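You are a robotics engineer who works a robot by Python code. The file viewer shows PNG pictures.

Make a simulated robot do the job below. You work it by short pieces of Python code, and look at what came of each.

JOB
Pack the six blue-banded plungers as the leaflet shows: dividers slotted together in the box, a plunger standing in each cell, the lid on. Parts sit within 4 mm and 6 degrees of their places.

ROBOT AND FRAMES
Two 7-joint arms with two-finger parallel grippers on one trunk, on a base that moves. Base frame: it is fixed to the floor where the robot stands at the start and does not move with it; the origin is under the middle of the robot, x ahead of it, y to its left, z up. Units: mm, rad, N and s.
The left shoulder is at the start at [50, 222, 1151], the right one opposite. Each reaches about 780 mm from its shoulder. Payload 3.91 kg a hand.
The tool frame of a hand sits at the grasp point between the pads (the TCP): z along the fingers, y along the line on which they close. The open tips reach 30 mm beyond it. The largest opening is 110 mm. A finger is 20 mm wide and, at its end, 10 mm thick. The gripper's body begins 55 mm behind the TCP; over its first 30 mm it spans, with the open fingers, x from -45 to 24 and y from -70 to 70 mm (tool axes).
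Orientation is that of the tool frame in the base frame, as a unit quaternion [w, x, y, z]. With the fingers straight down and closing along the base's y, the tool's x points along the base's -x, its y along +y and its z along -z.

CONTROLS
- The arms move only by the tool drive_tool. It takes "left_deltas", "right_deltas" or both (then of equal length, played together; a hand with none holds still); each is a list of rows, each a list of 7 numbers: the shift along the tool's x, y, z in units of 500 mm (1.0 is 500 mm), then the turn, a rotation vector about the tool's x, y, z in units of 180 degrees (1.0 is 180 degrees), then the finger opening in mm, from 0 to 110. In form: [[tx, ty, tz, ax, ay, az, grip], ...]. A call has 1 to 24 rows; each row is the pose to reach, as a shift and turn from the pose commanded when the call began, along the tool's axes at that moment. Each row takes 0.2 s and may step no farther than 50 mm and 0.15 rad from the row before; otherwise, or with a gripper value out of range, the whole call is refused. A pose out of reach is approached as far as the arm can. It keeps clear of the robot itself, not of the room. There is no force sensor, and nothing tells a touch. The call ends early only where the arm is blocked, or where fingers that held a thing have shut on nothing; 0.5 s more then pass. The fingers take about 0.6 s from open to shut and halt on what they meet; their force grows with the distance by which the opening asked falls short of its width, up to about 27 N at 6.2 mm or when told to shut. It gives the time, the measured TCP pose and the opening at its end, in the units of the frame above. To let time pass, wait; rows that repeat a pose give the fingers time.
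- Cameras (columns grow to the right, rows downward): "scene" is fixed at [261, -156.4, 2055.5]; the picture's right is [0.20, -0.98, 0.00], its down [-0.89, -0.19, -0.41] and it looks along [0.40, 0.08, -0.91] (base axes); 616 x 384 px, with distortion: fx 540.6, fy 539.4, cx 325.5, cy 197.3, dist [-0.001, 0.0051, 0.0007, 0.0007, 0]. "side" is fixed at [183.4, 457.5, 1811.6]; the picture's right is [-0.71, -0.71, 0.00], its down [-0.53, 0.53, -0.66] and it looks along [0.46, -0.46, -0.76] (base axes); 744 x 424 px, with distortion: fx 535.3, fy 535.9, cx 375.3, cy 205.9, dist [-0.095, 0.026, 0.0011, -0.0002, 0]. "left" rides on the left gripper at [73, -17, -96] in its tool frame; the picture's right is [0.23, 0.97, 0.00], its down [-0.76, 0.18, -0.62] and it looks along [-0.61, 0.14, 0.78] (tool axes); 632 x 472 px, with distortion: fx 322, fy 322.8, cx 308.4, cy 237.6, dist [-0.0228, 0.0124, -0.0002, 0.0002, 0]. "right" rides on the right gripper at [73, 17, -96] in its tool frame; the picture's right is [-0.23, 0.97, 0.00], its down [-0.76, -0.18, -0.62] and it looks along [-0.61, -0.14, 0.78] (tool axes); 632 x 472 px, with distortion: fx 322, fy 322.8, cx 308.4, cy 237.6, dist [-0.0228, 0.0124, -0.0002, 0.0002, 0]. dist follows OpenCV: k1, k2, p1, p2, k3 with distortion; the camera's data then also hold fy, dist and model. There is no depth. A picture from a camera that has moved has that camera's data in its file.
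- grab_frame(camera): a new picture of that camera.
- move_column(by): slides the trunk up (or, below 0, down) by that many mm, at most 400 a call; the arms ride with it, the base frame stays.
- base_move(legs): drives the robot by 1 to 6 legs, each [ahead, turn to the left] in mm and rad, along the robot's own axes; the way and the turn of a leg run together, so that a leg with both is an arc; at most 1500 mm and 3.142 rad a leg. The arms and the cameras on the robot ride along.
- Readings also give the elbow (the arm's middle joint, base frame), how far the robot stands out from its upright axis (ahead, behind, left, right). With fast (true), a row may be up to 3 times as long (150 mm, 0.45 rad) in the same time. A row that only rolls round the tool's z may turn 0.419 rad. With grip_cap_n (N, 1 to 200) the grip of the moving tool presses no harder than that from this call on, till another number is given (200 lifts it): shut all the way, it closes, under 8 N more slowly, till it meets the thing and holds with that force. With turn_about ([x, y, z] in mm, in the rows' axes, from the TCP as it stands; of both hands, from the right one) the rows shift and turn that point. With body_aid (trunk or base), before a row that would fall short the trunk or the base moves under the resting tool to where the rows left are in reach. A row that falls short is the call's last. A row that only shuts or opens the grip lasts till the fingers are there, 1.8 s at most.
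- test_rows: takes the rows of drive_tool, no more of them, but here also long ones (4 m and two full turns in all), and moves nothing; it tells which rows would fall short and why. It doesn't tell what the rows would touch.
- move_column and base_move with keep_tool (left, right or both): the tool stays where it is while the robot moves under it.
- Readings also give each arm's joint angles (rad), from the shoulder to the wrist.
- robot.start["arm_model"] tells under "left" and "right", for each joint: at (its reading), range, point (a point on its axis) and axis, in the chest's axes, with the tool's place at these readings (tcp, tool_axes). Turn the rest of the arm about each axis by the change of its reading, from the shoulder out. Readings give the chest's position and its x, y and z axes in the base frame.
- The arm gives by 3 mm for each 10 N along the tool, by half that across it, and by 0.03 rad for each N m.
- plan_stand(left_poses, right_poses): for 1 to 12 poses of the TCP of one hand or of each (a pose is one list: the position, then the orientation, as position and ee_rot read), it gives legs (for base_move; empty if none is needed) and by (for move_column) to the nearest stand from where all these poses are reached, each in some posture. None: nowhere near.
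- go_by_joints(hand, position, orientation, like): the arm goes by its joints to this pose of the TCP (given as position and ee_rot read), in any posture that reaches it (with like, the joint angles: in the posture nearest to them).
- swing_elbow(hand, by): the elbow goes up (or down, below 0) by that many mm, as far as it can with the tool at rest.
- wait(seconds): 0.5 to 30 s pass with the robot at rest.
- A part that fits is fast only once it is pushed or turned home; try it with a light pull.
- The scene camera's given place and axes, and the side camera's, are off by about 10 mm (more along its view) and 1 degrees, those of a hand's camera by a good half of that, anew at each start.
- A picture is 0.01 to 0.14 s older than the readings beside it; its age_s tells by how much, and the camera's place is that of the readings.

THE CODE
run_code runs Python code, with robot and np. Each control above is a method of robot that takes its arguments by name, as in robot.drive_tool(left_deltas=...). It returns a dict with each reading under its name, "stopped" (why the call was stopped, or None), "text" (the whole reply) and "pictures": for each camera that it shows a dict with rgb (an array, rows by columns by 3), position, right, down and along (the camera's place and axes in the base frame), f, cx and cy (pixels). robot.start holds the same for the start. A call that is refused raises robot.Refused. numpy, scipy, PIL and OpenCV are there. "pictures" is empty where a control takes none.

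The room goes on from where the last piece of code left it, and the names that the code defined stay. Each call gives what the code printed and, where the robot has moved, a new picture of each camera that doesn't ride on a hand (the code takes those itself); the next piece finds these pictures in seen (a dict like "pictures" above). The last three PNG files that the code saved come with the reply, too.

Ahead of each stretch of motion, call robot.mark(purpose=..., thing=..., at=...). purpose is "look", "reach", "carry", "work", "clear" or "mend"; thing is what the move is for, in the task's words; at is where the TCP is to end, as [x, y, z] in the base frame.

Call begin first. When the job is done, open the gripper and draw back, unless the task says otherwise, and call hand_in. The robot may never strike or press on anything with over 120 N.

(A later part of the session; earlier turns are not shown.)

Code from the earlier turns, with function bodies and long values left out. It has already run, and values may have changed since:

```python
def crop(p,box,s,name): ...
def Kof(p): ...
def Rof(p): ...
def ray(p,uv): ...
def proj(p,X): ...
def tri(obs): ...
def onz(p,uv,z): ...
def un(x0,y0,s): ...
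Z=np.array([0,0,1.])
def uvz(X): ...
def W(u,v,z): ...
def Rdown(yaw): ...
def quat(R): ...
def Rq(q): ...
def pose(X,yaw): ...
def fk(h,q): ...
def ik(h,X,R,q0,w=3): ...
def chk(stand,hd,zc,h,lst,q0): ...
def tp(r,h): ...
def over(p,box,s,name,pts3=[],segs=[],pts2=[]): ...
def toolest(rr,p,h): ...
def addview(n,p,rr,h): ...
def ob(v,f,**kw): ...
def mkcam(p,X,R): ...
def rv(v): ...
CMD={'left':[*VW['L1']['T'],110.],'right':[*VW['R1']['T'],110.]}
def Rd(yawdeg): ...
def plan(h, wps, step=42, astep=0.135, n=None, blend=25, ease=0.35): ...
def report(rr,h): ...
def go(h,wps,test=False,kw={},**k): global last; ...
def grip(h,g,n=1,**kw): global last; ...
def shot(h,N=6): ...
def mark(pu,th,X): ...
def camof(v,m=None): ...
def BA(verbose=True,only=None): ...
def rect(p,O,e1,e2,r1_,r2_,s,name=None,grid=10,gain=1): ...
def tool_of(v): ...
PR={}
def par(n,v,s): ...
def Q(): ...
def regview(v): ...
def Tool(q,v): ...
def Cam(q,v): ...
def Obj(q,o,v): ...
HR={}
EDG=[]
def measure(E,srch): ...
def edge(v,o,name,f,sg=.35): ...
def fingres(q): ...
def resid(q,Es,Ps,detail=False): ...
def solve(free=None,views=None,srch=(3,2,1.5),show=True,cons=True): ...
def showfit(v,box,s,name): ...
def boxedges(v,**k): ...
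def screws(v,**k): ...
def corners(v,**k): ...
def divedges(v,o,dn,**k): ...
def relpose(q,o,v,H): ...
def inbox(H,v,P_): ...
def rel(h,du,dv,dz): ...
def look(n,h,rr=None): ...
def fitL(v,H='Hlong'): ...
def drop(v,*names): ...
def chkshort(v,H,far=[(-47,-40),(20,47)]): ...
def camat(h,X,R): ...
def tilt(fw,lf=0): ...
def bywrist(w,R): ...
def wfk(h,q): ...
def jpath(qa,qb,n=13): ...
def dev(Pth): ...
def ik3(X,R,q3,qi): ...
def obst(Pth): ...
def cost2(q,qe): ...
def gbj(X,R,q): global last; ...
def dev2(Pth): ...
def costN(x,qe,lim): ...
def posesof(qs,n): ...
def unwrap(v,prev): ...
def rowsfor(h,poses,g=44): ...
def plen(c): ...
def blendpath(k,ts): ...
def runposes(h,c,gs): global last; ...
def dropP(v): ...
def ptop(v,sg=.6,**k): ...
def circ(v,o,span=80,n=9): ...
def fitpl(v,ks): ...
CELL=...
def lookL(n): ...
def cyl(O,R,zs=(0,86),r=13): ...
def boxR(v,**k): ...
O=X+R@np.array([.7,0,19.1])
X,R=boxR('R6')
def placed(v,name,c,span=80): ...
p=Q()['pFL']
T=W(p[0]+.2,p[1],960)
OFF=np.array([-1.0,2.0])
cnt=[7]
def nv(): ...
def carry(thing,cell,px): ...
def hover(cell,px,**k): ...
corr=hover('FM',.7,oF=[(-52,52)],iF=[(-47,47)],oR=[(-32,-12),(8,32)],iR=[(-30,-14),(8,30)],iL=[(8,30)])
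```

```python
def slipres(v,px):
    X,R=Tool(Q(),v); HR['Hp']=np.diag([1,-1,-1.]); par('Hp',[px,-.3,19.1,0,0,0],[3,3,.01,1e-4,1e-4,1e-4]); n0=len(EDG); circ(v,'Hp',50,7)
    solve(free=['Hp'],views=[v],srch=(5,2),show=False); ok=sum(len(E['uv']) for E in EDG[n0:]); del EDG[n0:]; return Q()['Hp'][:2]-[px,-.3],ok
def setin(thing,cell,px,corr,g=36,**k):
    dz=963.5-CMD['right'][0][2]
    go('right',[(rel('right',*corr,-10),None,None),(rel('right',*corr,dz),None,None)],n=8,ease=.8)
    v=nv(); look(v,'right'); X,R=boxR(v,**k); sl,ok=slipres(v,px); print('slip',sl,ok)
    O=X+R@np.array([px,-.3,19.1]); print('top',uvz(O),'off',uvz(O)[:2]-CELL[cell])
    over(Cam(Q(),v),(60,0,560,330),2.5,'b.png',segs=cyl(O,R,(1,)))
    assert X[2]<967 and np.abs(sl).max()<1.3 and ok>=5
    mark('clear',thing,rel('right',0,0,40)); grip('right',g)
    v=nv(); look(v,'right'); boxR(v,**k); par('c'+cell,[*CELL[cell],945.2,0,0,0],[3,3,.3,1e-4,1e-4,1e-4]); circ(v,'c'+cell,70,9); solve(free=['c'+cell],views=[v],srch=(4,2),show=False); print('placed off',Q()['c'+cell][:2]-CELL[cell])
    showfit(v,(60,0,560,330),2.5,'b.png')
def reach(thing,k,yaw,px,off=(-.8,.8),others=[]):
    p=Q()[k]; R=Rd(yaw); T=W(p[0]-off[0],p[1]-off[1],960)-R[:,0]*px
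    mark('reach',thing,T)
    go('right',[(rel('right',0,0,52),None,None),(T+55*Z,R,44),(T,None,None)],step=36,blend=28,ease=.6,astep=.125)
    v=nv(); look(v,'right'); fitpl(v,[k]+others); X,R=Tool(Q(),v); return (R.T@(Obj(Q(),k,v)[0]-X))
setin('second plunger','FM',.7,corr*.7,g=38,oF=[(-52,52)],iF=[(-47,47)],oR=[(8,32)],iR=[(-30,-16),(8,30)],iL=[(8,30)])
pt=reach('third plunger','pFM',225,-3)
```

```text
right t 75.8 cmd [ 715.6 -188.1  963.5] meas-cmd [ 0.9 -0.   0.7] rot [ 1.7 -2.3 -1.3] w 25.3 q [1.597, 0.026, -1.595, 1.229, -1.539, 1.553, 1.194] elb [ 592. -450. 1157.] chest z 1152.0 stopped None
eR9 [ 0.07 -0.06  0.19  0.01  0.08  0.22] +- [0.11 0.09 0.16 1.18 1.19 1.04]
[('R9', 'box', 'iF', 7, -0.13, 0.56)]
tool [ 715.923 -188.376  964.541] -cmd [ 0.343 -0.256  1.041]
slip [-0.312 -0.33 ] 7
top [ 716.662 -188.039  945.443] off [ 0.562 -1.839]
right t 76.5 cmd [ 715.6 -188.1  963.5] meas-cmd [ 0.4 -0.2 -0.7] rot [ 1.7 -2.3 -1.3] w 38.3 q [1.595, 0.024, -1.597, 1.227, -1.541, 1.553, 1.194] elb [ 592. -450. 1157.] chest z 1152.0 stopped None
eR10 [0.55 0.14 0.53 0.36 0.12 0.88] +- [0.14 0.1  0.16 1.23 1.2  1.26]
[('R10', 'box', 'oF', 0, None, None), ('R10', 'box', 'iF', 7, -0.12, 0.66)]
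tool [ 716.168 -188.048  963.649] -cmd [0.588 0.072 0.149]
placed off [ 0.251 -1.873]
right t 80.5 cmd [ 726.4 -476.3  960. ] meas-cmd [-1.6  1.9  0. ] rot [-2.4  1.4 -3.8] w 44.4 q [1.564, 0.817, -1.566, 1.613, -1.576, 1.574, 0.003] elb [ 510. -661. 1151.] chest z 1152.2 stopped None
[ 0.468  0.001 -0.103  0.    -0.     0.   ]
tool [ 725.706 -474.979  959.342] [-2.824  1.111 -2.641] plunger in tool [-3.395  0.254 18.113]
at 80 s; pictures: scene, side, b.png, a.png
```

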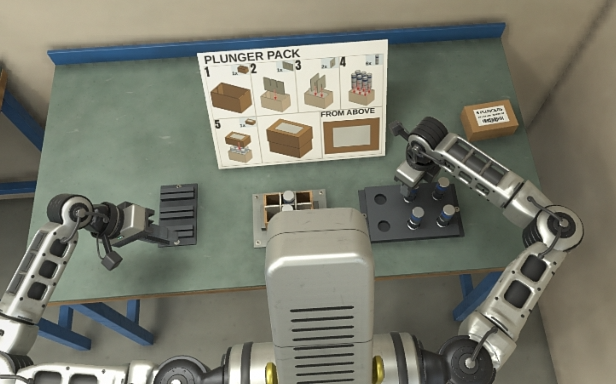

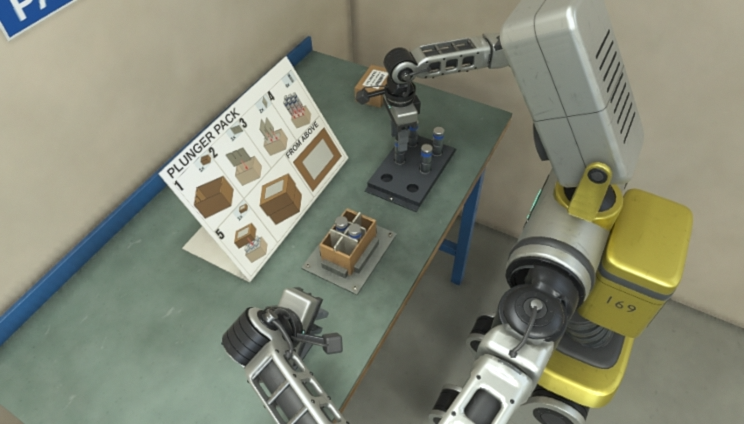

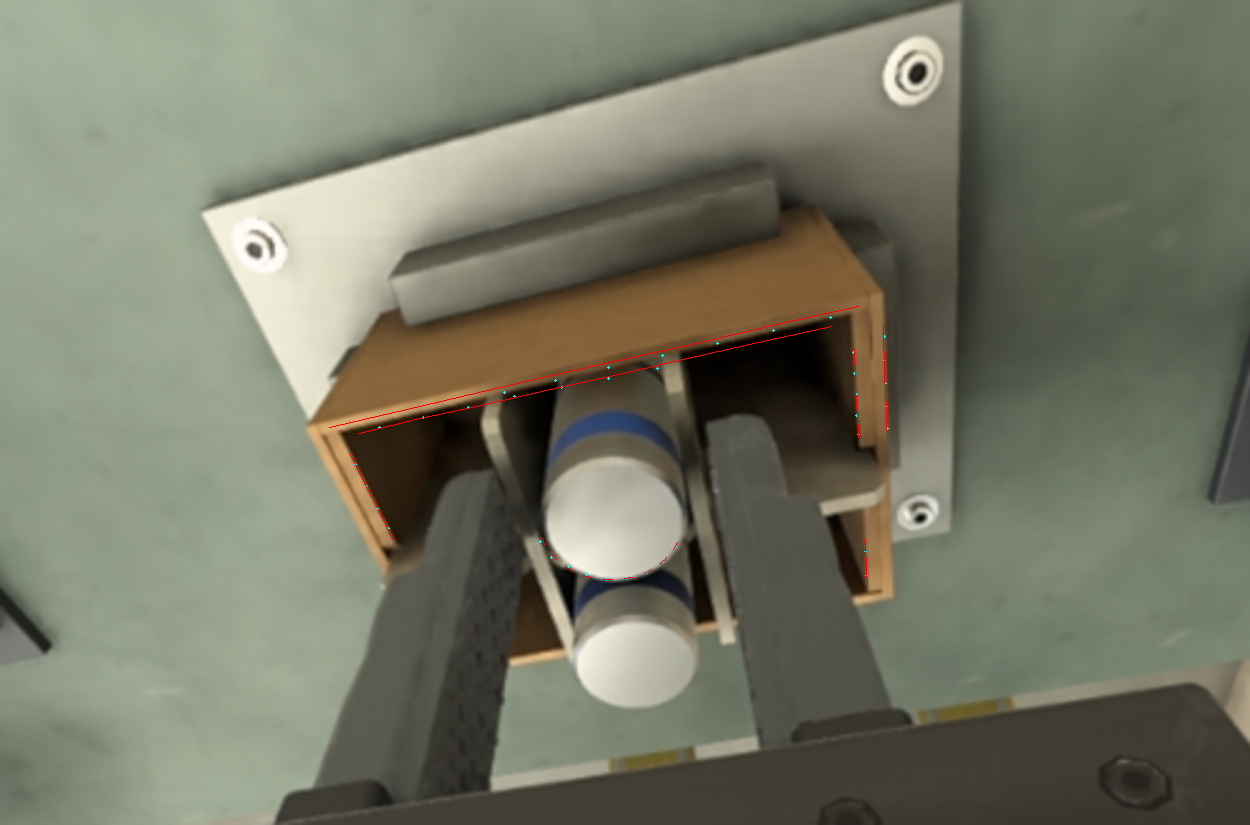

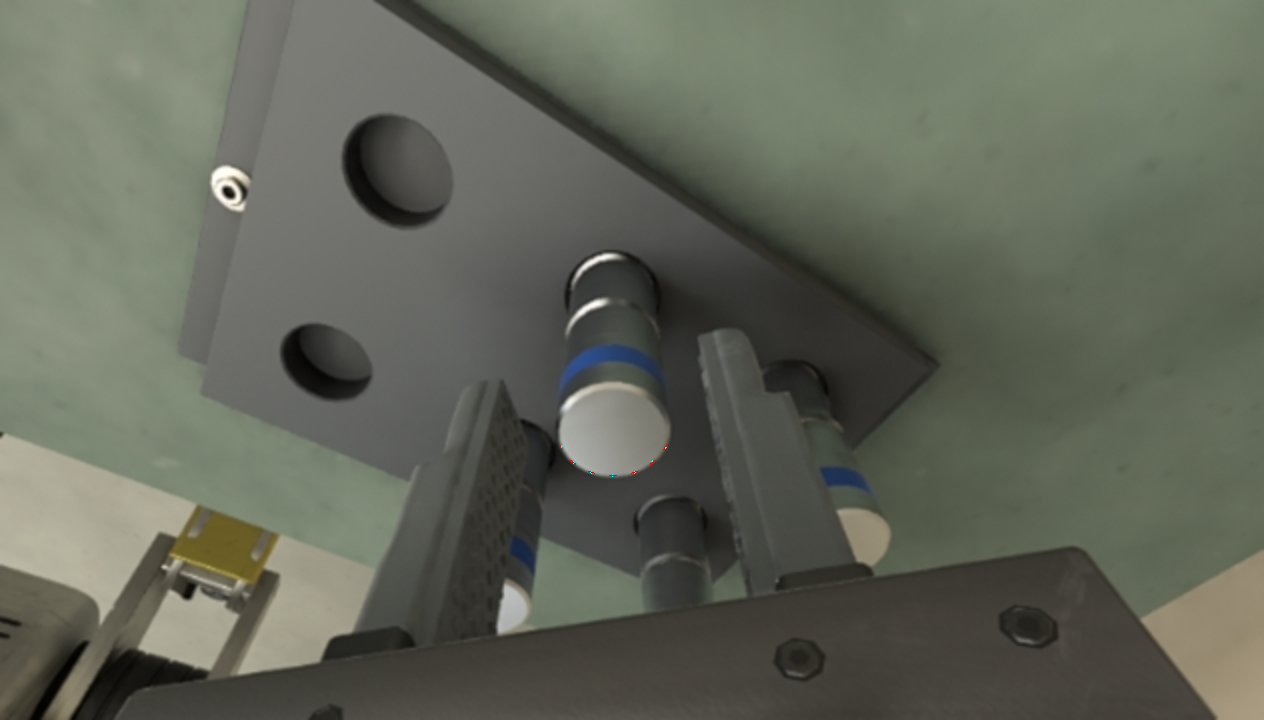

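```python
f_=un(60,0,2.5)
drop('R10'); screws('R10',FL=f_(259,245),FR=f_(913,70),NR=f_(918,513)); boxedges('R10',pF=[(-85,85)],pR=[(-65,65)],pL=[(20,65)])
solve(free=['eR10'],views=['R10'],srch=(0,2.5,1.5)); print(uvz(Tool(Q(),'R10')[0]))
b0=PR['box'][0].copy()
corners('R10',FL=f_(308,425),FR=f_(882,292),NR=f_(891,597))
solve(free=['box'],views=['R10'],srch=(0,),show=False)
boxedges('R10',iF=[(-47,-22),(24,47)],oR=[(8,32)],iR=[(-30,-16),(8,30)],iL=[(8,30)],oN=[(-52,-26)])
solve(free=['box'],views=['R10'],srch=(2.5,1.5)); print(b0)
showfit('R10',(60,0,560,330),2.5,'b.png'); PR['box'][0]=b0.copy()
```

```text
Traceback (most recent call last):
  File "code57", line 4, in <module>
    solve(free=['eR10'],views=['R10'],srch=(0,2.5,1.5)); print(uvz(Tool(Q(),'R10')[0]))
    ~~~~~^^^^^^^^^^^^^^^^^^^^^^^^^^^^^^^^^^^^^^^^^^^^^^
  File "code19", line 66, in solve
    s=least_squares(f,(np.concatenate([PR[k][0] for k in free])-mu)/sg,loss='soft_l1',f_scale=1.5,max_nfev=15); q=unp(s.x)
  File "code19", line 62, in f
    def f(x): q=unp(x); return np.concatenate([x]+resid(q,Es,Ps)+([c(q) for c in CON] if cons else []))
                                                  ~~~~~^^^^^^^^^
  File "code19", line 51, in resid
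    A,B=E['f'](q); a=t+R@A; b=t+R@B; l=np.array([a[1]*b[2]-a[2]*b[1],a[2]*b[0]-a[0]*b[2],a[0]*b[1]-a[1]*b[0]]); e=322*(E['n']@l)/np.hypot(l[0],l[1])
                                                                                                                       ~^^^^^
KeyError: 'n'
at 80 s; pictures: none, as the robot has not moved
```

```python
drop('R10'); solve(free=['eR10'],views=['R10'],srch=(0,)); boxedges('R10',pF=[(-85,85)],pR=[(-65,65)],pL=[(20,65)])
solve(free=['eR10'],views=['R10'],srch=(2.5,1.5)); print(uvz(Tool(Q(),'R10')[0]))
b0=PR['box'][0].copy()
corners('R10',FL=f_(308,425),FR=f_(882,292),NR=f_(891,597))
solve(free=['box'],views=['R10'],srch=(0,),show=False)
boxedges('R10',iF=[(-47,-22),(24,47)],oR=[(8,32)],iR=[(-30,-16),(8,30)],iL=[(8,30)],oN=[(-52,-26)])
solve(free=['box'],views=['R10'],srch=(2.5,1.5)); print(b0)
showfit('R10',(60,0,560,330),2.5,'b.png'); PR['box'][0]=b0.copy()
```

```text
eR10 [-1.16  0.21  0.51  0.14  0.23  0.22] +- [0.22 0.23 0.4  1.16 1.2  1.05]
[]
eR10 [-0.97  0.21  0.56  0.    0.24  0.08] +- [0.19 0.2  0.3  1.15 1.2  1.02]
[('R10', 'plate', 'pF', 9, -0.43, 0.11), ('R10', 'plate', 'FL', 2, 0.31, 0.34)]
[ 714.727 -187.544  963.681]
box [ 698.53 -186.06  918.24    0.14   -0.16   -0.32] +- [0.09 0.05 0.15 0.99 0.98 1.46]
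[('R10', 'plate', 'pF', 9, -0.42, 0.11), ('R10', 'plate', 'FL', 2, 0.31, 0.34), ('R10', 'box', 'NR', 2, 0.49, 0.2)]
[ 698.455 -186.516  918.331   -0.001    0.001   -0.001]
at 80 s; pictures: b.png
```

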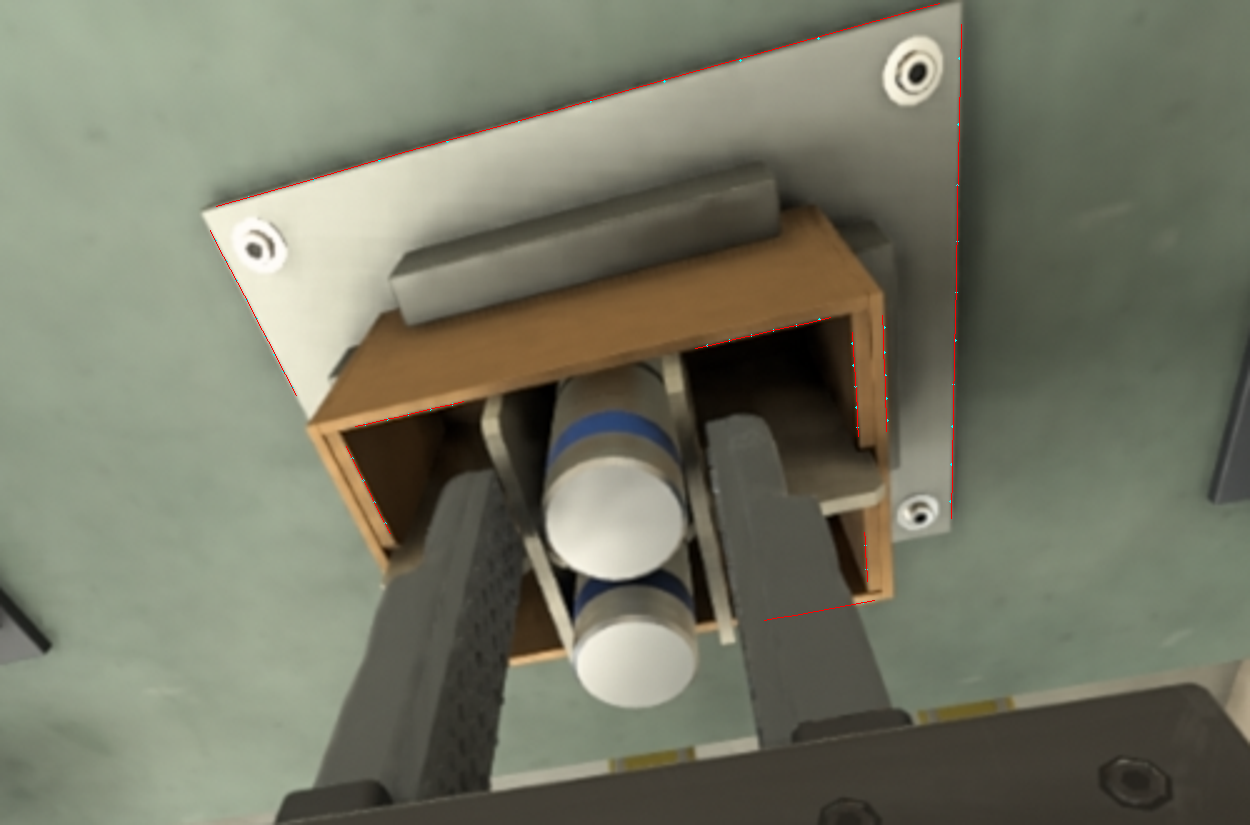

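```python
OFF=np.array([-.9,1.3])
def boxR(v,**k):
    boxedges(v,**{a:b for a,b in k.items() if a[0]=='p'}); solve(free=['e'+v],views=[v],srch=(4,2),show=False)
    boxedges(v,**{a:b for a,b in k.items() if a[0]!='p'}); solve(free=['e'+v],views=[v],srch=(2.5,1.5)); X,R=Tool(Q(),v); print('tool',uvz(X),'-cmd',uvz(X-CMD['right'][0])); return X,R
grip('right',0)
px=pt[0]+.3
carry('third plunger','FL',px)
corr=hover('FL',px,pF=[(-85,85)],pL=[(-65,65)],iF=[(-47,-22),(24,47)],iL=[(8,30),(-30,-14)])
```

```text
right t 81.0 cmd [ 726.4 -476.3  960. ] meas-cmd [-1.8  1.6  0.3] rot [-2.4  1.4  3.4] w 25.4 q [1.566, 0.817, -1.566, 1.613, -1.576, 1.576, -0.002] elb [ 510. -661. 1151.] chest z 1152.2 stopped None
right t 85.8 cmd [ 719.4 -150.9 1060. ] meas-cmd [-0.7  1.7 -0.3] rot [-2.4  1.4  3.4] w 25.4 q [1.768, -0.15, -1.508, 0.969, -1.428, 1.71, 0.335] elb [ 579. -397. 1211.] chest z 1151.5 stopped None
eR12 [ 0.19  0.02  0.37  0.22 -0.26 -0.19] +- [0.22 0.22 0.66 1.15 1.15 1.05]
[('R12', 'plate', 'pL', 9, 0.33, 0.22)]
tool [ 718.64  -149.371 1060.671] -cmd [-0.809  1.502  0.671]
bottom [ 716.129 -151.698  953.581] off [-0.02  -0.148]
at 86 s; pictures: scene, side, a.png, b.png
```

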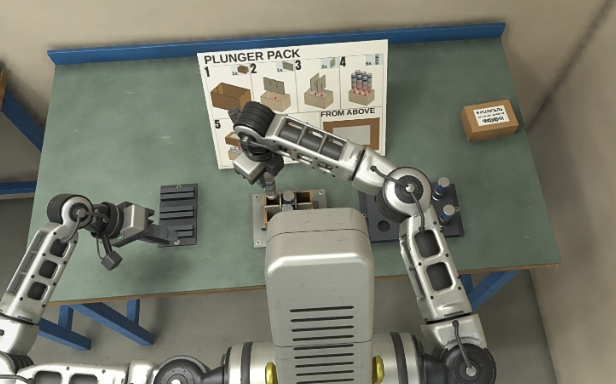

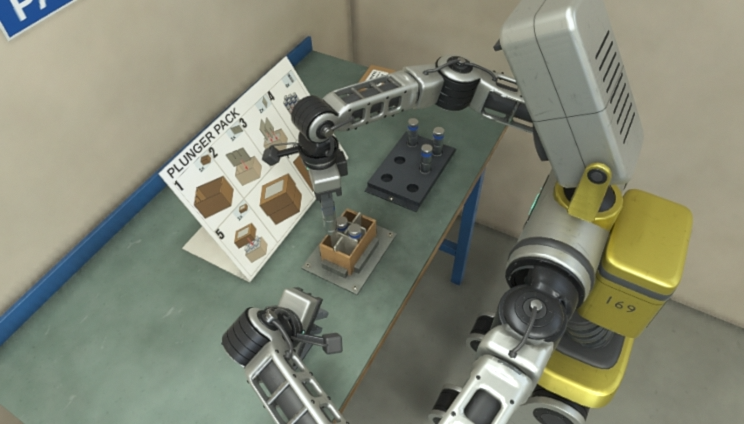

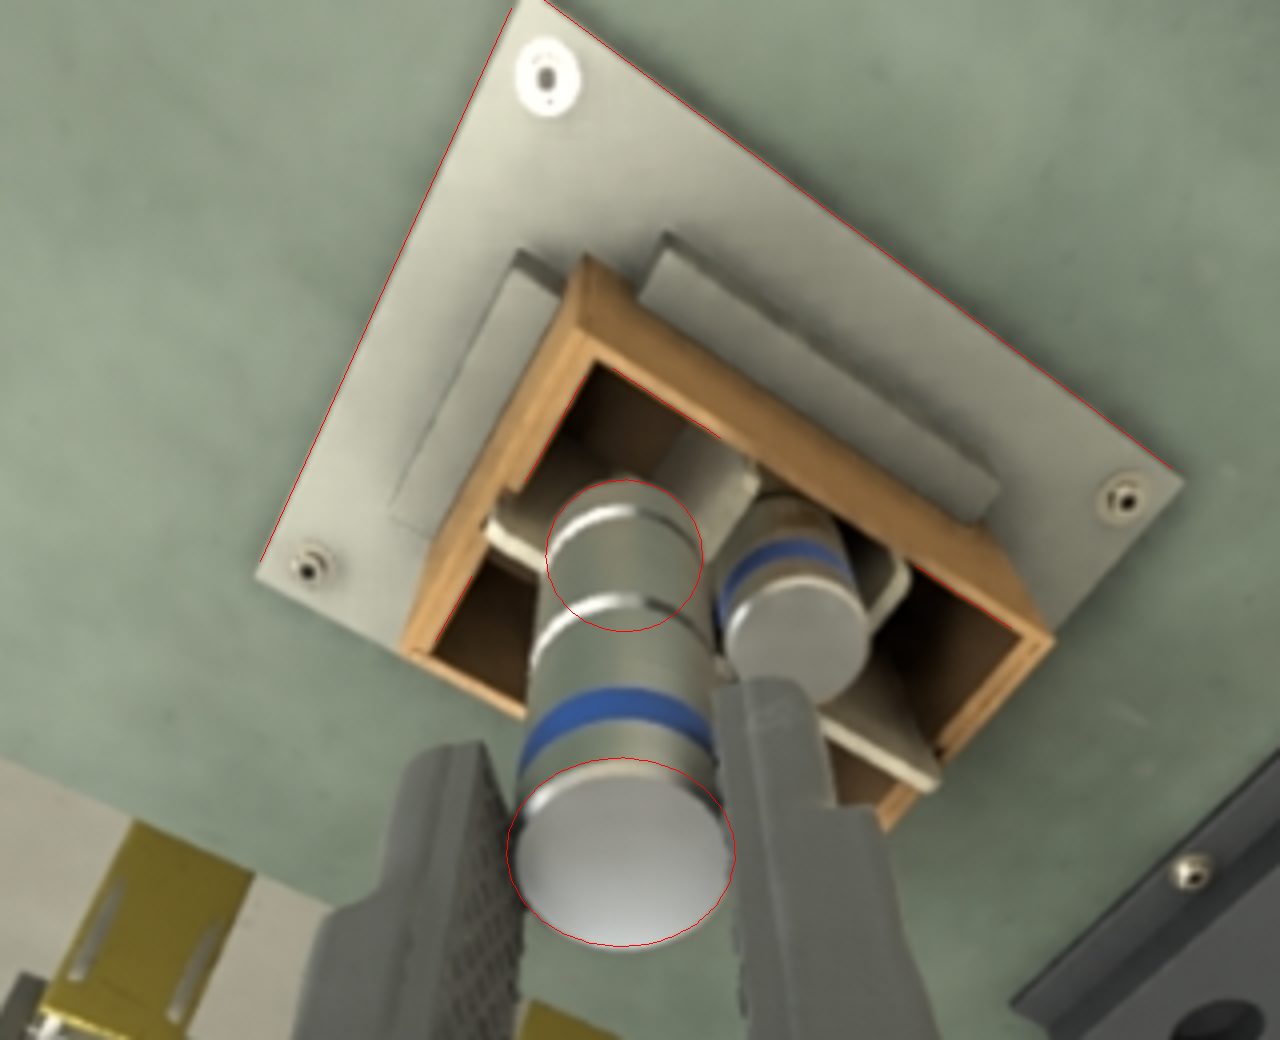

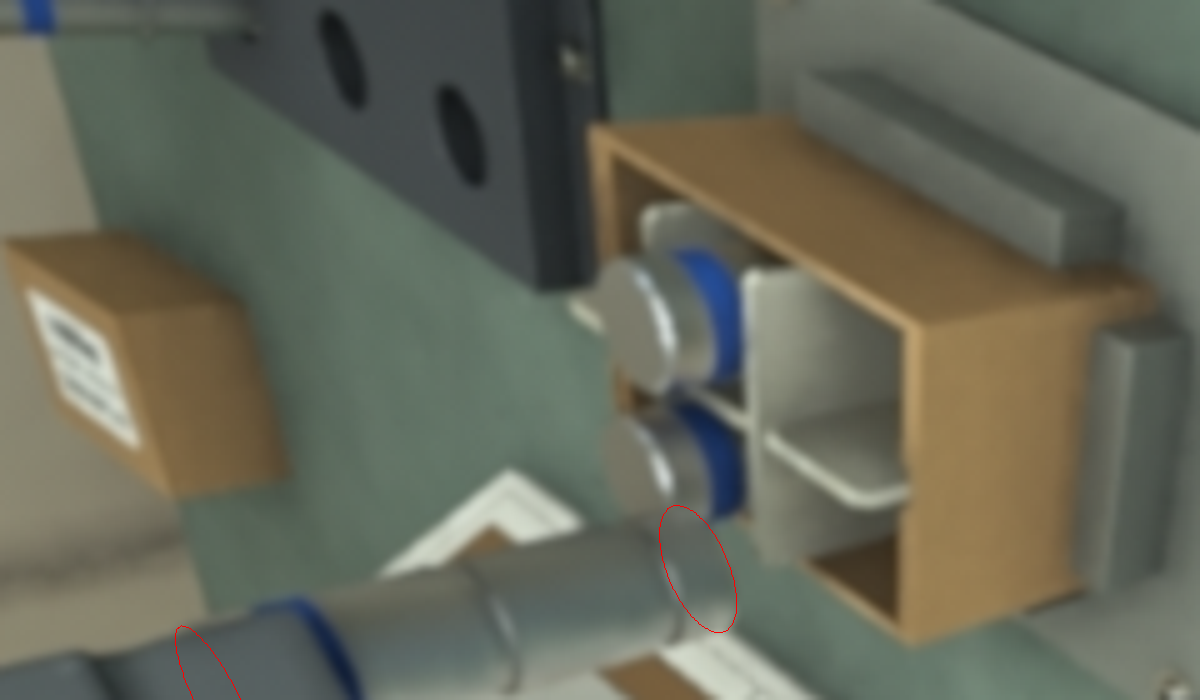

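```python
def setin(thing,cell,px,corr,pz,g=36,**k):
    dz=944.5+pz-CMD['right'][0][2]
    go('right',[(rel('right',*corr,-10),None,None),(rel('right',*corr,dz),None,None)],n=8,ease=.8)
    v=nv(); look(v,'right'); X,R=boxR(v,**k); sl,ok=slipres(v,px); print('slip',sl,ok)
    O=X+R@np.array([px,-.3,pz]); print('top',uvz(O),'off',uvz(O)[:2]-CELL[cell])
    over(Cam(Q(),v),(60,0,560,330),2.5,'b.png',segs=cyl(O,R,(1,)))
    assert X[2]<967 and np.abs(sl).max()<1.5 and ok>=5
    mark('clear',thing,rel('right',0,0,40)); grip('right',g)
    v=nv(); look(v,'right'); boxR(v,**k); par('c'+cell,[*CELL[cell],945.2,0,0,0],[3,3,.3,1e-4,1e-4,1e-4]); circ(v,'c'+cell,70,9); solve(free=['c'+cell],views=[v],srch=(4,2),show=False); print('placed off',Q()['c'+cell][:2]-CELL[cell])
    showfit(v,(60,0,560,330),2.5,'b.png')
setin('third plunger','FL',px,np.zeros(2),pt[2],pF=[(-85,85)],pL=[(-65,65)],iF=[(-47,-22),(24,47)],iL=[(8,30),(-30,-14)])
pt=reach('fourth plunger','pNM',225,3)
```

```text
right t 87.6 cmd [ 719.4 -150.9  962.6] meas-cmd [-0.5  1.5  2.2] rot [-2.4  1.4  1.7] w 25.4 q [1.604, -0.122, -1.611, 1.049, -1.52, 1.553, 0.372] elb [ 585. -403. 1160.] chest z 1151.6 stopped None
eR13 [-0.06 -0.4   0.89  0.5   0.16  0.29] +- [0.19 0.18 0.55 1.2  1.15 1.  ]
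[('R13', 'plate', 'pL', 10, 0.47, 0.41), ('R13', 'box', 'iL', 0, None, None)]
tool [ 718.666 -150.311  965.251] -cmd [-0.783  0.563  2.638]
slip [-0.415 -0.086] 7
top [ 716.253 -152.35   947.147] off [ 0.104 -0.8  ]
right t 88.1 cmd [ 719.4 -150.9  962.6] meas-cmd [0.4 1.1 1. ] rot [-2.4  1.4  1.7] w 36.3 q [1.604, -0.122, -1.613, 1.047, -1.52, 1.552, 0.37] elb [ 585. -404. 1159.] chest z 1151.5 stopped None
eR14 [-0.26 -0.13  1.18  0.43  0.02  0.13] +- [0.2  0.18 0.57 1.18 1.14 0.99]
[('R14', 'plate', 'pL', 10, 0.39, 0.38), ('R14', 'box', 'iL', 0, None, None)]
tool [ 718.682 -150.204  964.381] -cmd [-0.767  0.669  1.768]
placed off [-0.837 -1.715]
right t 92.5 cmd [ 652.1 -480.5  960. ] meas-cmd [-0.1  2.1  0. ] rot [-2.4  1.4  3.4] w 42.4 q [1.58, 1.002, -1.585, 1.953, -1.567, 1.564, 0.152] elb [ 465. -703. 1153.] chest z 1150.8 stopped None
[-0.01   0.114  0.247  0.    -0.     0.   ]
tool [ 652.038 -479.586  960.278] [-1.678  1.929  2.647] plunger in tool [ 2.508 -0.428 18.959]
at 93 s; pictures: scene, side, b.png, a.png
```

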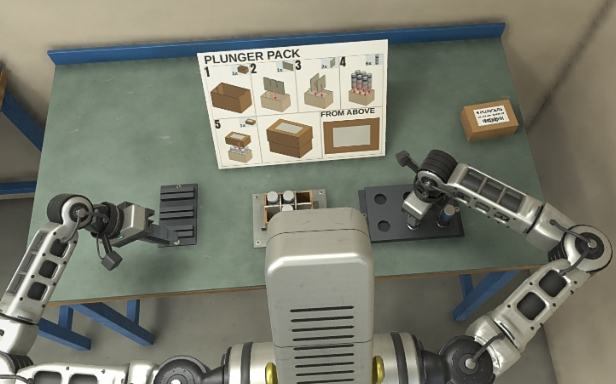

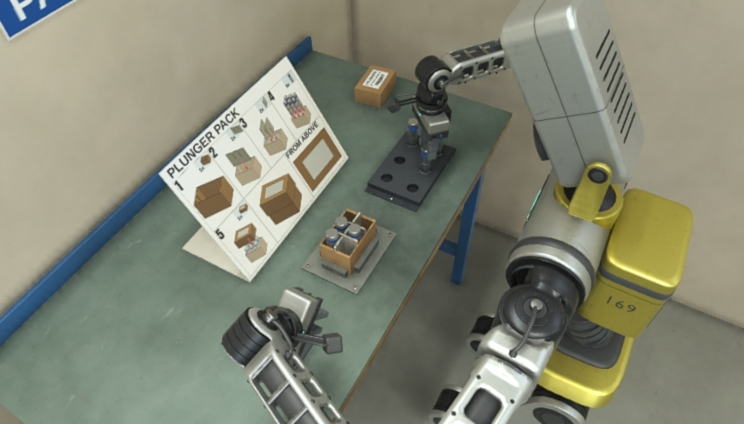

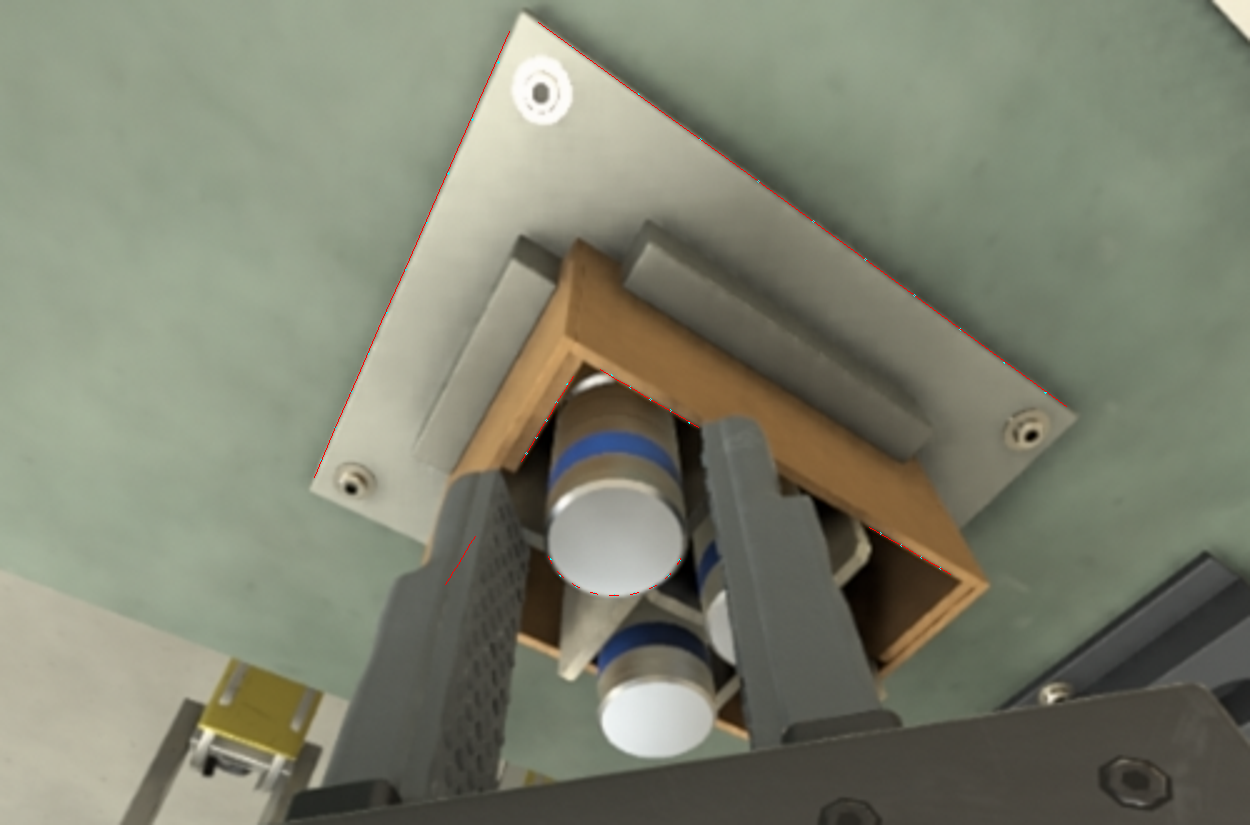

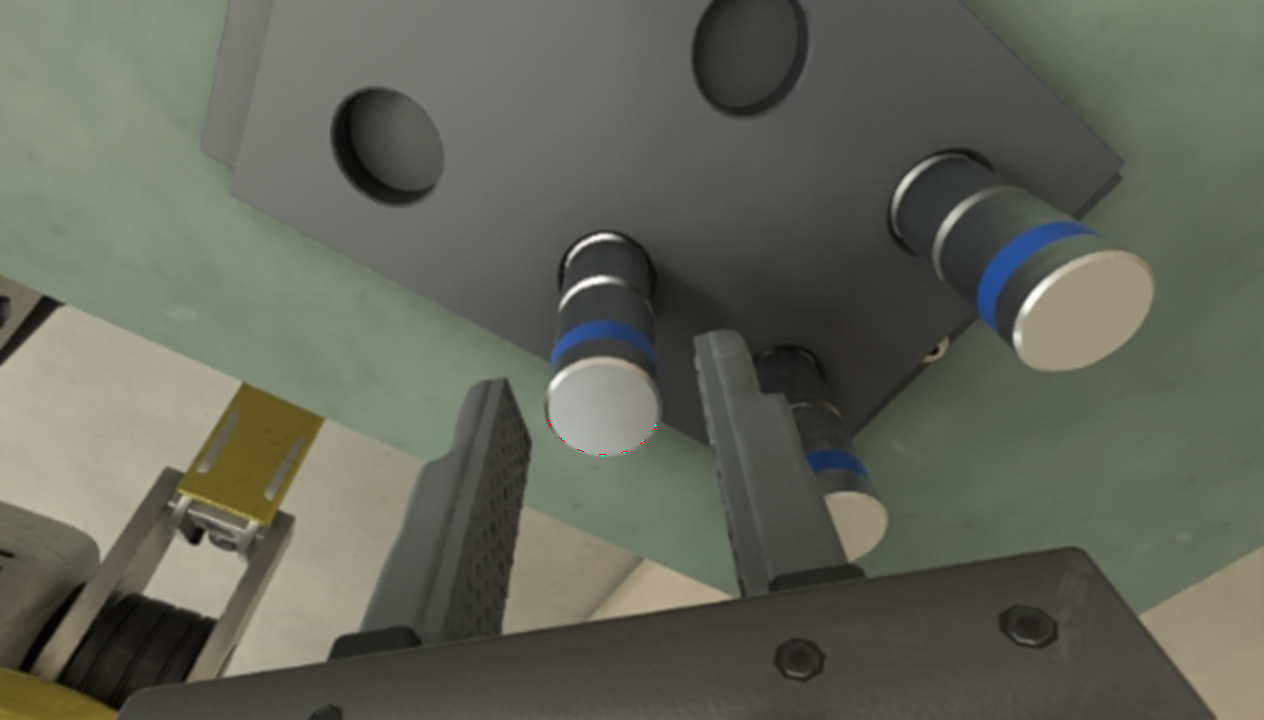

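```python
v='R%d'%cnt[0]; PR['pFR'][0][:2]=[723.1,-547.6]; circ(v,'pFR',80,9); solve(free=['pFR'],views=[v],srch=(4,2),show=False); print(Q()['pFR'][:3])
grip('right',0)
px=pt[0]
carry('fourth plunger','NR',px)
corr=hover('NR',px,pR=[(0,65)],pN=[(0,85)],iR=[(8,30)],iN=[(24,47)],iF=[(-47,-24)])
```

```text
[ 723.12  -548.244  941.216]
right t 93.3 cmd [ 652.1 -480.5  960. ] meas-cmd [0.2 1.9 0. ] rot [-2.4  1.4  3.4] w 25.4 q [1.58, 1.002, -1.585, 1.953, -1.567, 1.564, 0.152] elb [ 465. -703. 1153.] chest z 1150.8 stopped None
right t 97.4 cmd [ 680.2 -224.4 1060. ] meas-cmd [-0.6  0.7  1.1] rot [-2.9  3.4  3.4] w 25.4 q [1.775, 0.169, -1.504, 1.45, -1.377, 1.695, 0.501] elb [ 586. -491. 1212.] chest z 1150.5 stopped None
eR16 [-0.26  0.21  0.01  0.59  0.16  0.25] +- [0.19 0.25 0.46 1.21 1.14 1.13]
[('R16', 'plate', 'pR', 10, 0.58, 0.05)]
tool [ 679.378 -223.458 1060.388] -cmd [-0.812  0.978  0.388]
bottom [ 680.522 -221.573  953.281] off [-0.33  -0.423]
at 97 s; pictures: scene, side, a.png, b.png
```

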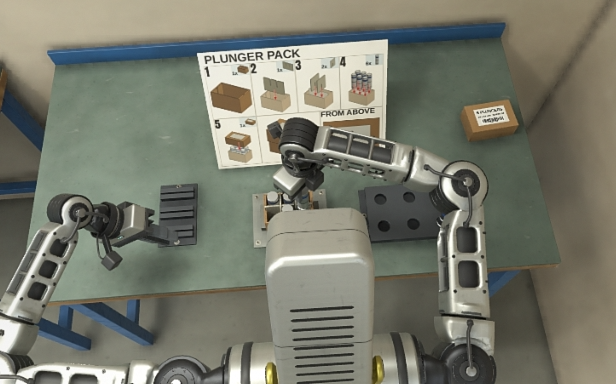

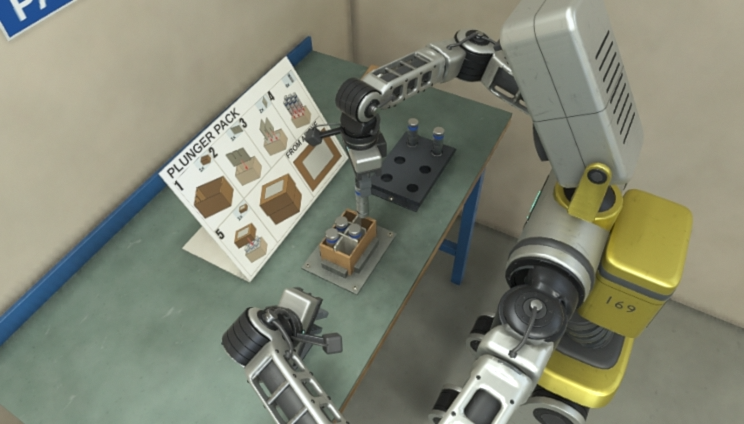

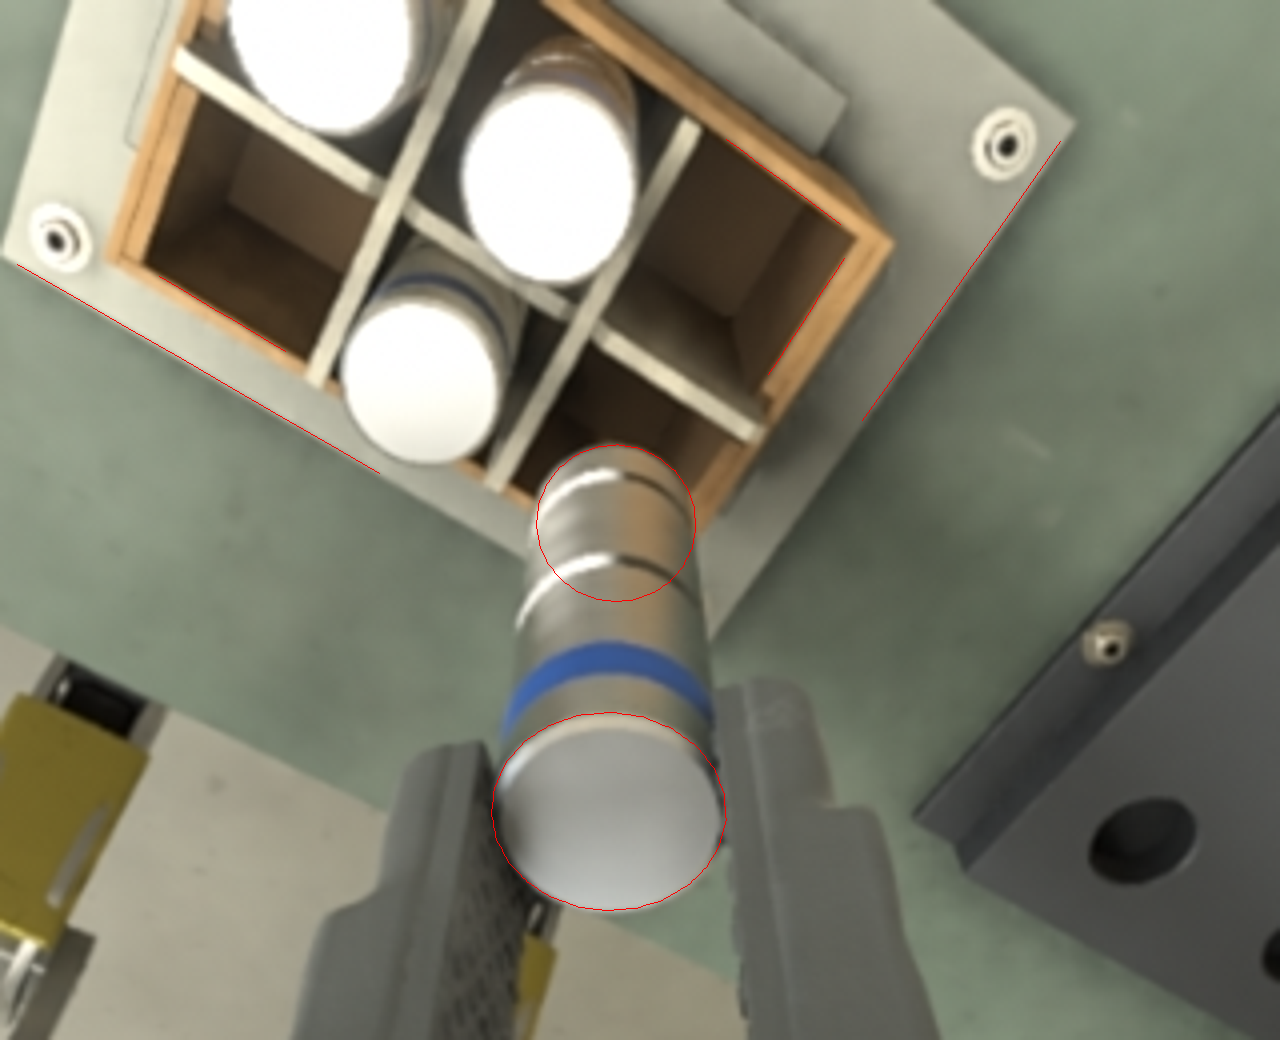

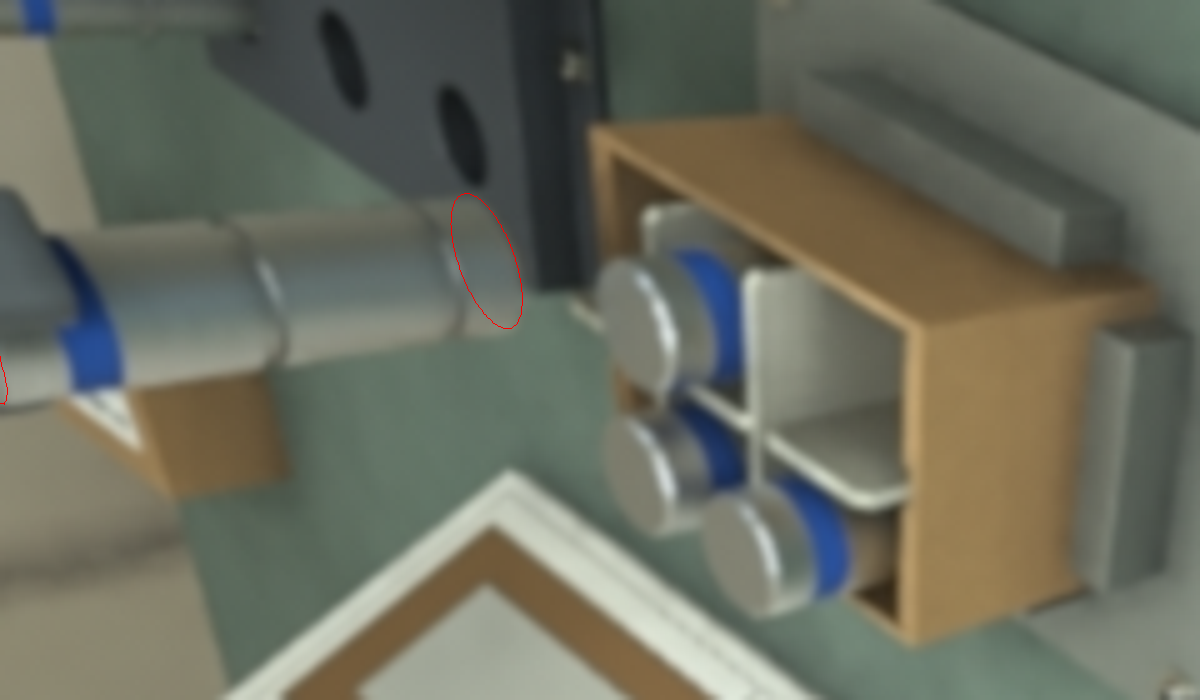

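```python
setin('fourth plunger','NR',px,np.array([.3,.5]),pt[2],pR=[(10,65)],pN=[(30,85)],iR=[(8,30)],iF=[(-47,-24)])
pt=reach('fifth plunger','pNR',135,3.3,off=(-.5,.9))
```

```text
right t 99.5 cmd [ 680.5 -223.9  963.5] meas-cmd [0.2 1.7 0.4] rot [-2.4  1.4  3.4] w 25.4 q [1.634, 0.185, -1.637, 1.51, -1.503, 1.52, 0.524] elb [ 588. -492. 1166.] chest z 1150.6 stopped None
eR17 [-0.65 -0.38 -0.78  0.58 -0.03 -0.11] +- [0.09 0.27 0.58 1.23 1.15 1.15]
[('R17', 'plate', 'pR', 10, 0.71, 0.07), ('R17', 'plate', 'pN', 10, -0.33, 0.56)]
tool [ 678.947 -223.68   963.047] -cmd [-1.544  0.255 -0.412]
slip [-0.21   0.047] 7
top [ 680.466 -221.7    944.084] off [-0.385 -0.55 ]
right t 100.0 cmd [ 680.5 -223.9  963.5] meas-cmd [-1.9 -0.2 -0.2] rot [-1.4 -2.4  1.7] w 36.6 q [1.634, 0.183, -1.641, 1.513, -1.506, 1.518, 0.527] elb [ 588. -492. 1166.] chest z 1150.5 stopped None
eR18 [-0.34  0.29 -1.29  0.6  -0.04 -0.09] +- [0.08 0.29 0.63 1.23 1.15 1.16]
[('R18', 'plate', 'pR', 10, 0.62, 0.04), ('R18', 'plate', 'pN', 10, -0.3, 0.6)]
tool [ 678.771 -223.712  961.761] -cmd [-1.719  0.223 -1.698]
placed off [0.167 0.109]
right t 105.3 cmd [ 651.2 -546.1  960. ] meas-cmd [0.1 1.7 1.1] rot [ 2.4 -3.8 -1.9] w 42.1 q [1.688, 1.161, -1.716, 1.918, -1.539, 1.517, 1.529] elb [ 424. -723. 1162.] chest z 1152.1 stopped None
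[-0.149 -0.595  0.164 -0.    -0.    -0.   ]
tool [ 651.069 -545.24   960.113] [ 1.987 -2.395 -1.628] plunger in tool [ 2.968  0.308 18.887]
at 105 s; pictures: scene, side, b.png, a.png
```

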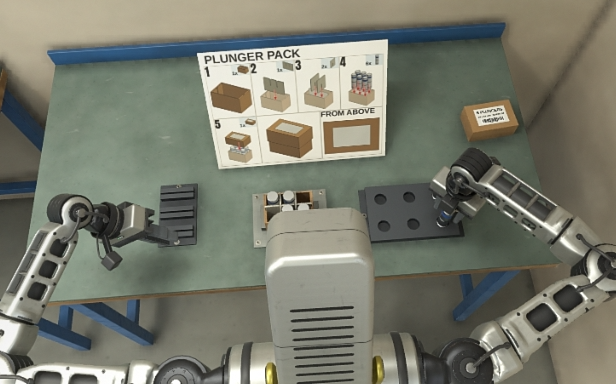

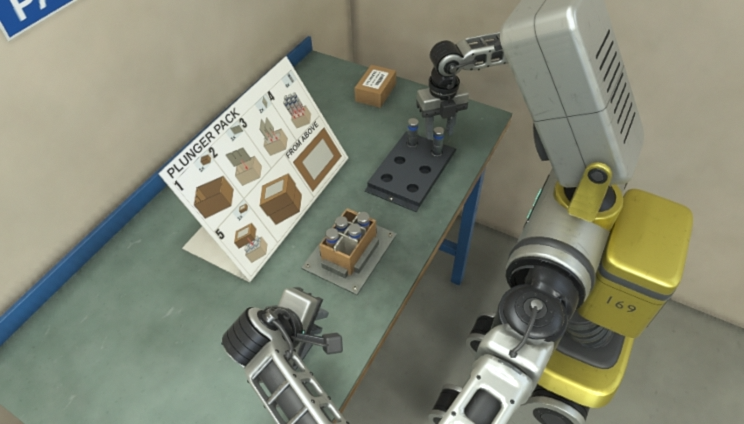

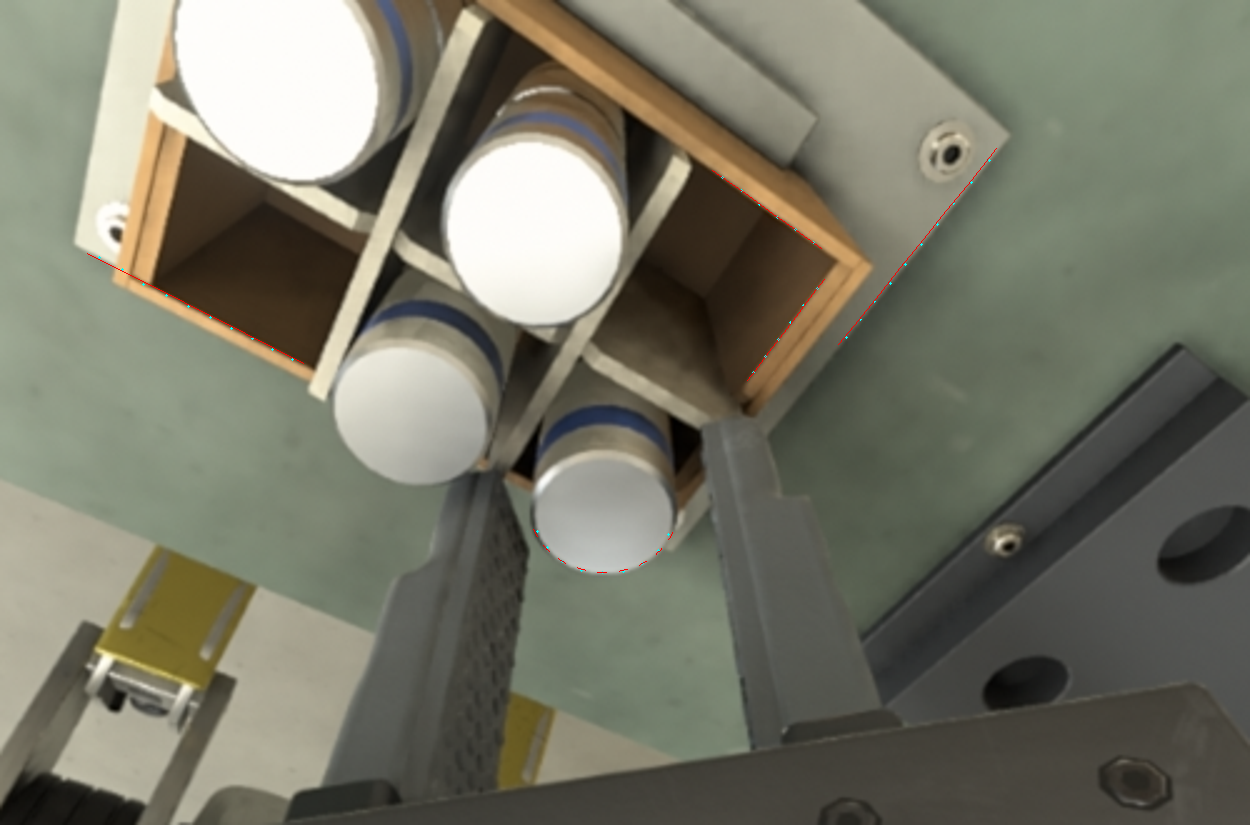

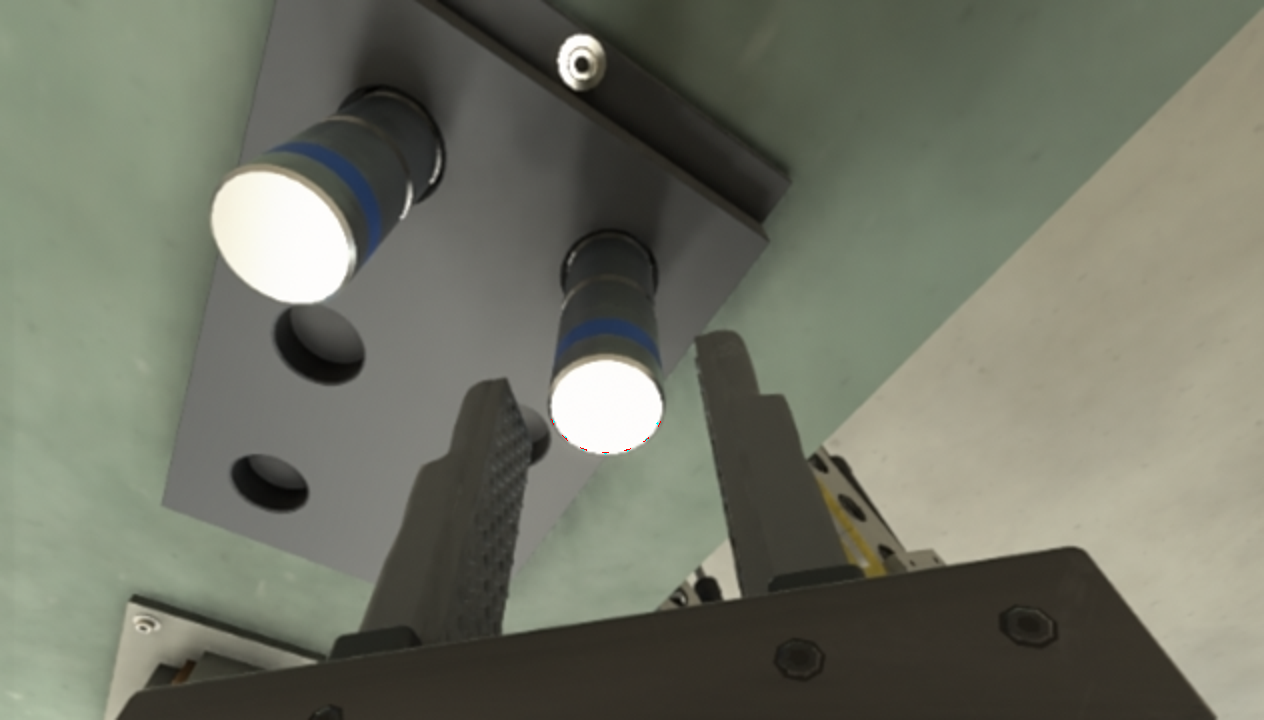

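```python
grip('right',0)
px=pt[0]
carry('fifth plunger','NL',px)
corr=hover('NL',px,pL=[(10,65)],pN=[(-85,-10)],oL=[(10,32)],iR=[(8,30)],oN=[(-52,-44)])
```

```text
right t 105.8 cmd [ 651.2 -546.1  960. ] meas-cmd [0.1 1.7 1.4] rot [ 2.4 -3.8 -1.9] w 25.7 q [1.688, 1.161, -1.714, 1.918, -1.539, 1.517, 1.529] elb [ 424. -723. 1162.] chest z 1152.1 stopped None
right t 111.1 cmd [ 679.5 -151.  1060. ] meas-cmd [-0.5  1.4  0.5] rot [ 0.7 -2.7 -1.9] w 25.7 q [1.838, -0.075, -1.583, 1.208, -1.311, 1.634, 2.066] elb [ 578. -418. 1227.] chest z 1150.3 stopped None
eR20 [-1.68  0.67  0.43  0.22  0.22 -0.2 ] +- [0.37 0.34 0.75 1.16 1.18 1.2 ]
[('R20', 'box', 'oL', 3, -0.13, 0.71), ('R20', 'box', 'iR', 0, None, None)]
tool [ 677.786 -148.677 1060.788] -cmd [-1.752  2.286  0.788]
bottom [ 680.239 -150.533  953.691] off [-0.71   1.017]
at 111 s; pictures: scene, side, a.png, b.png
```

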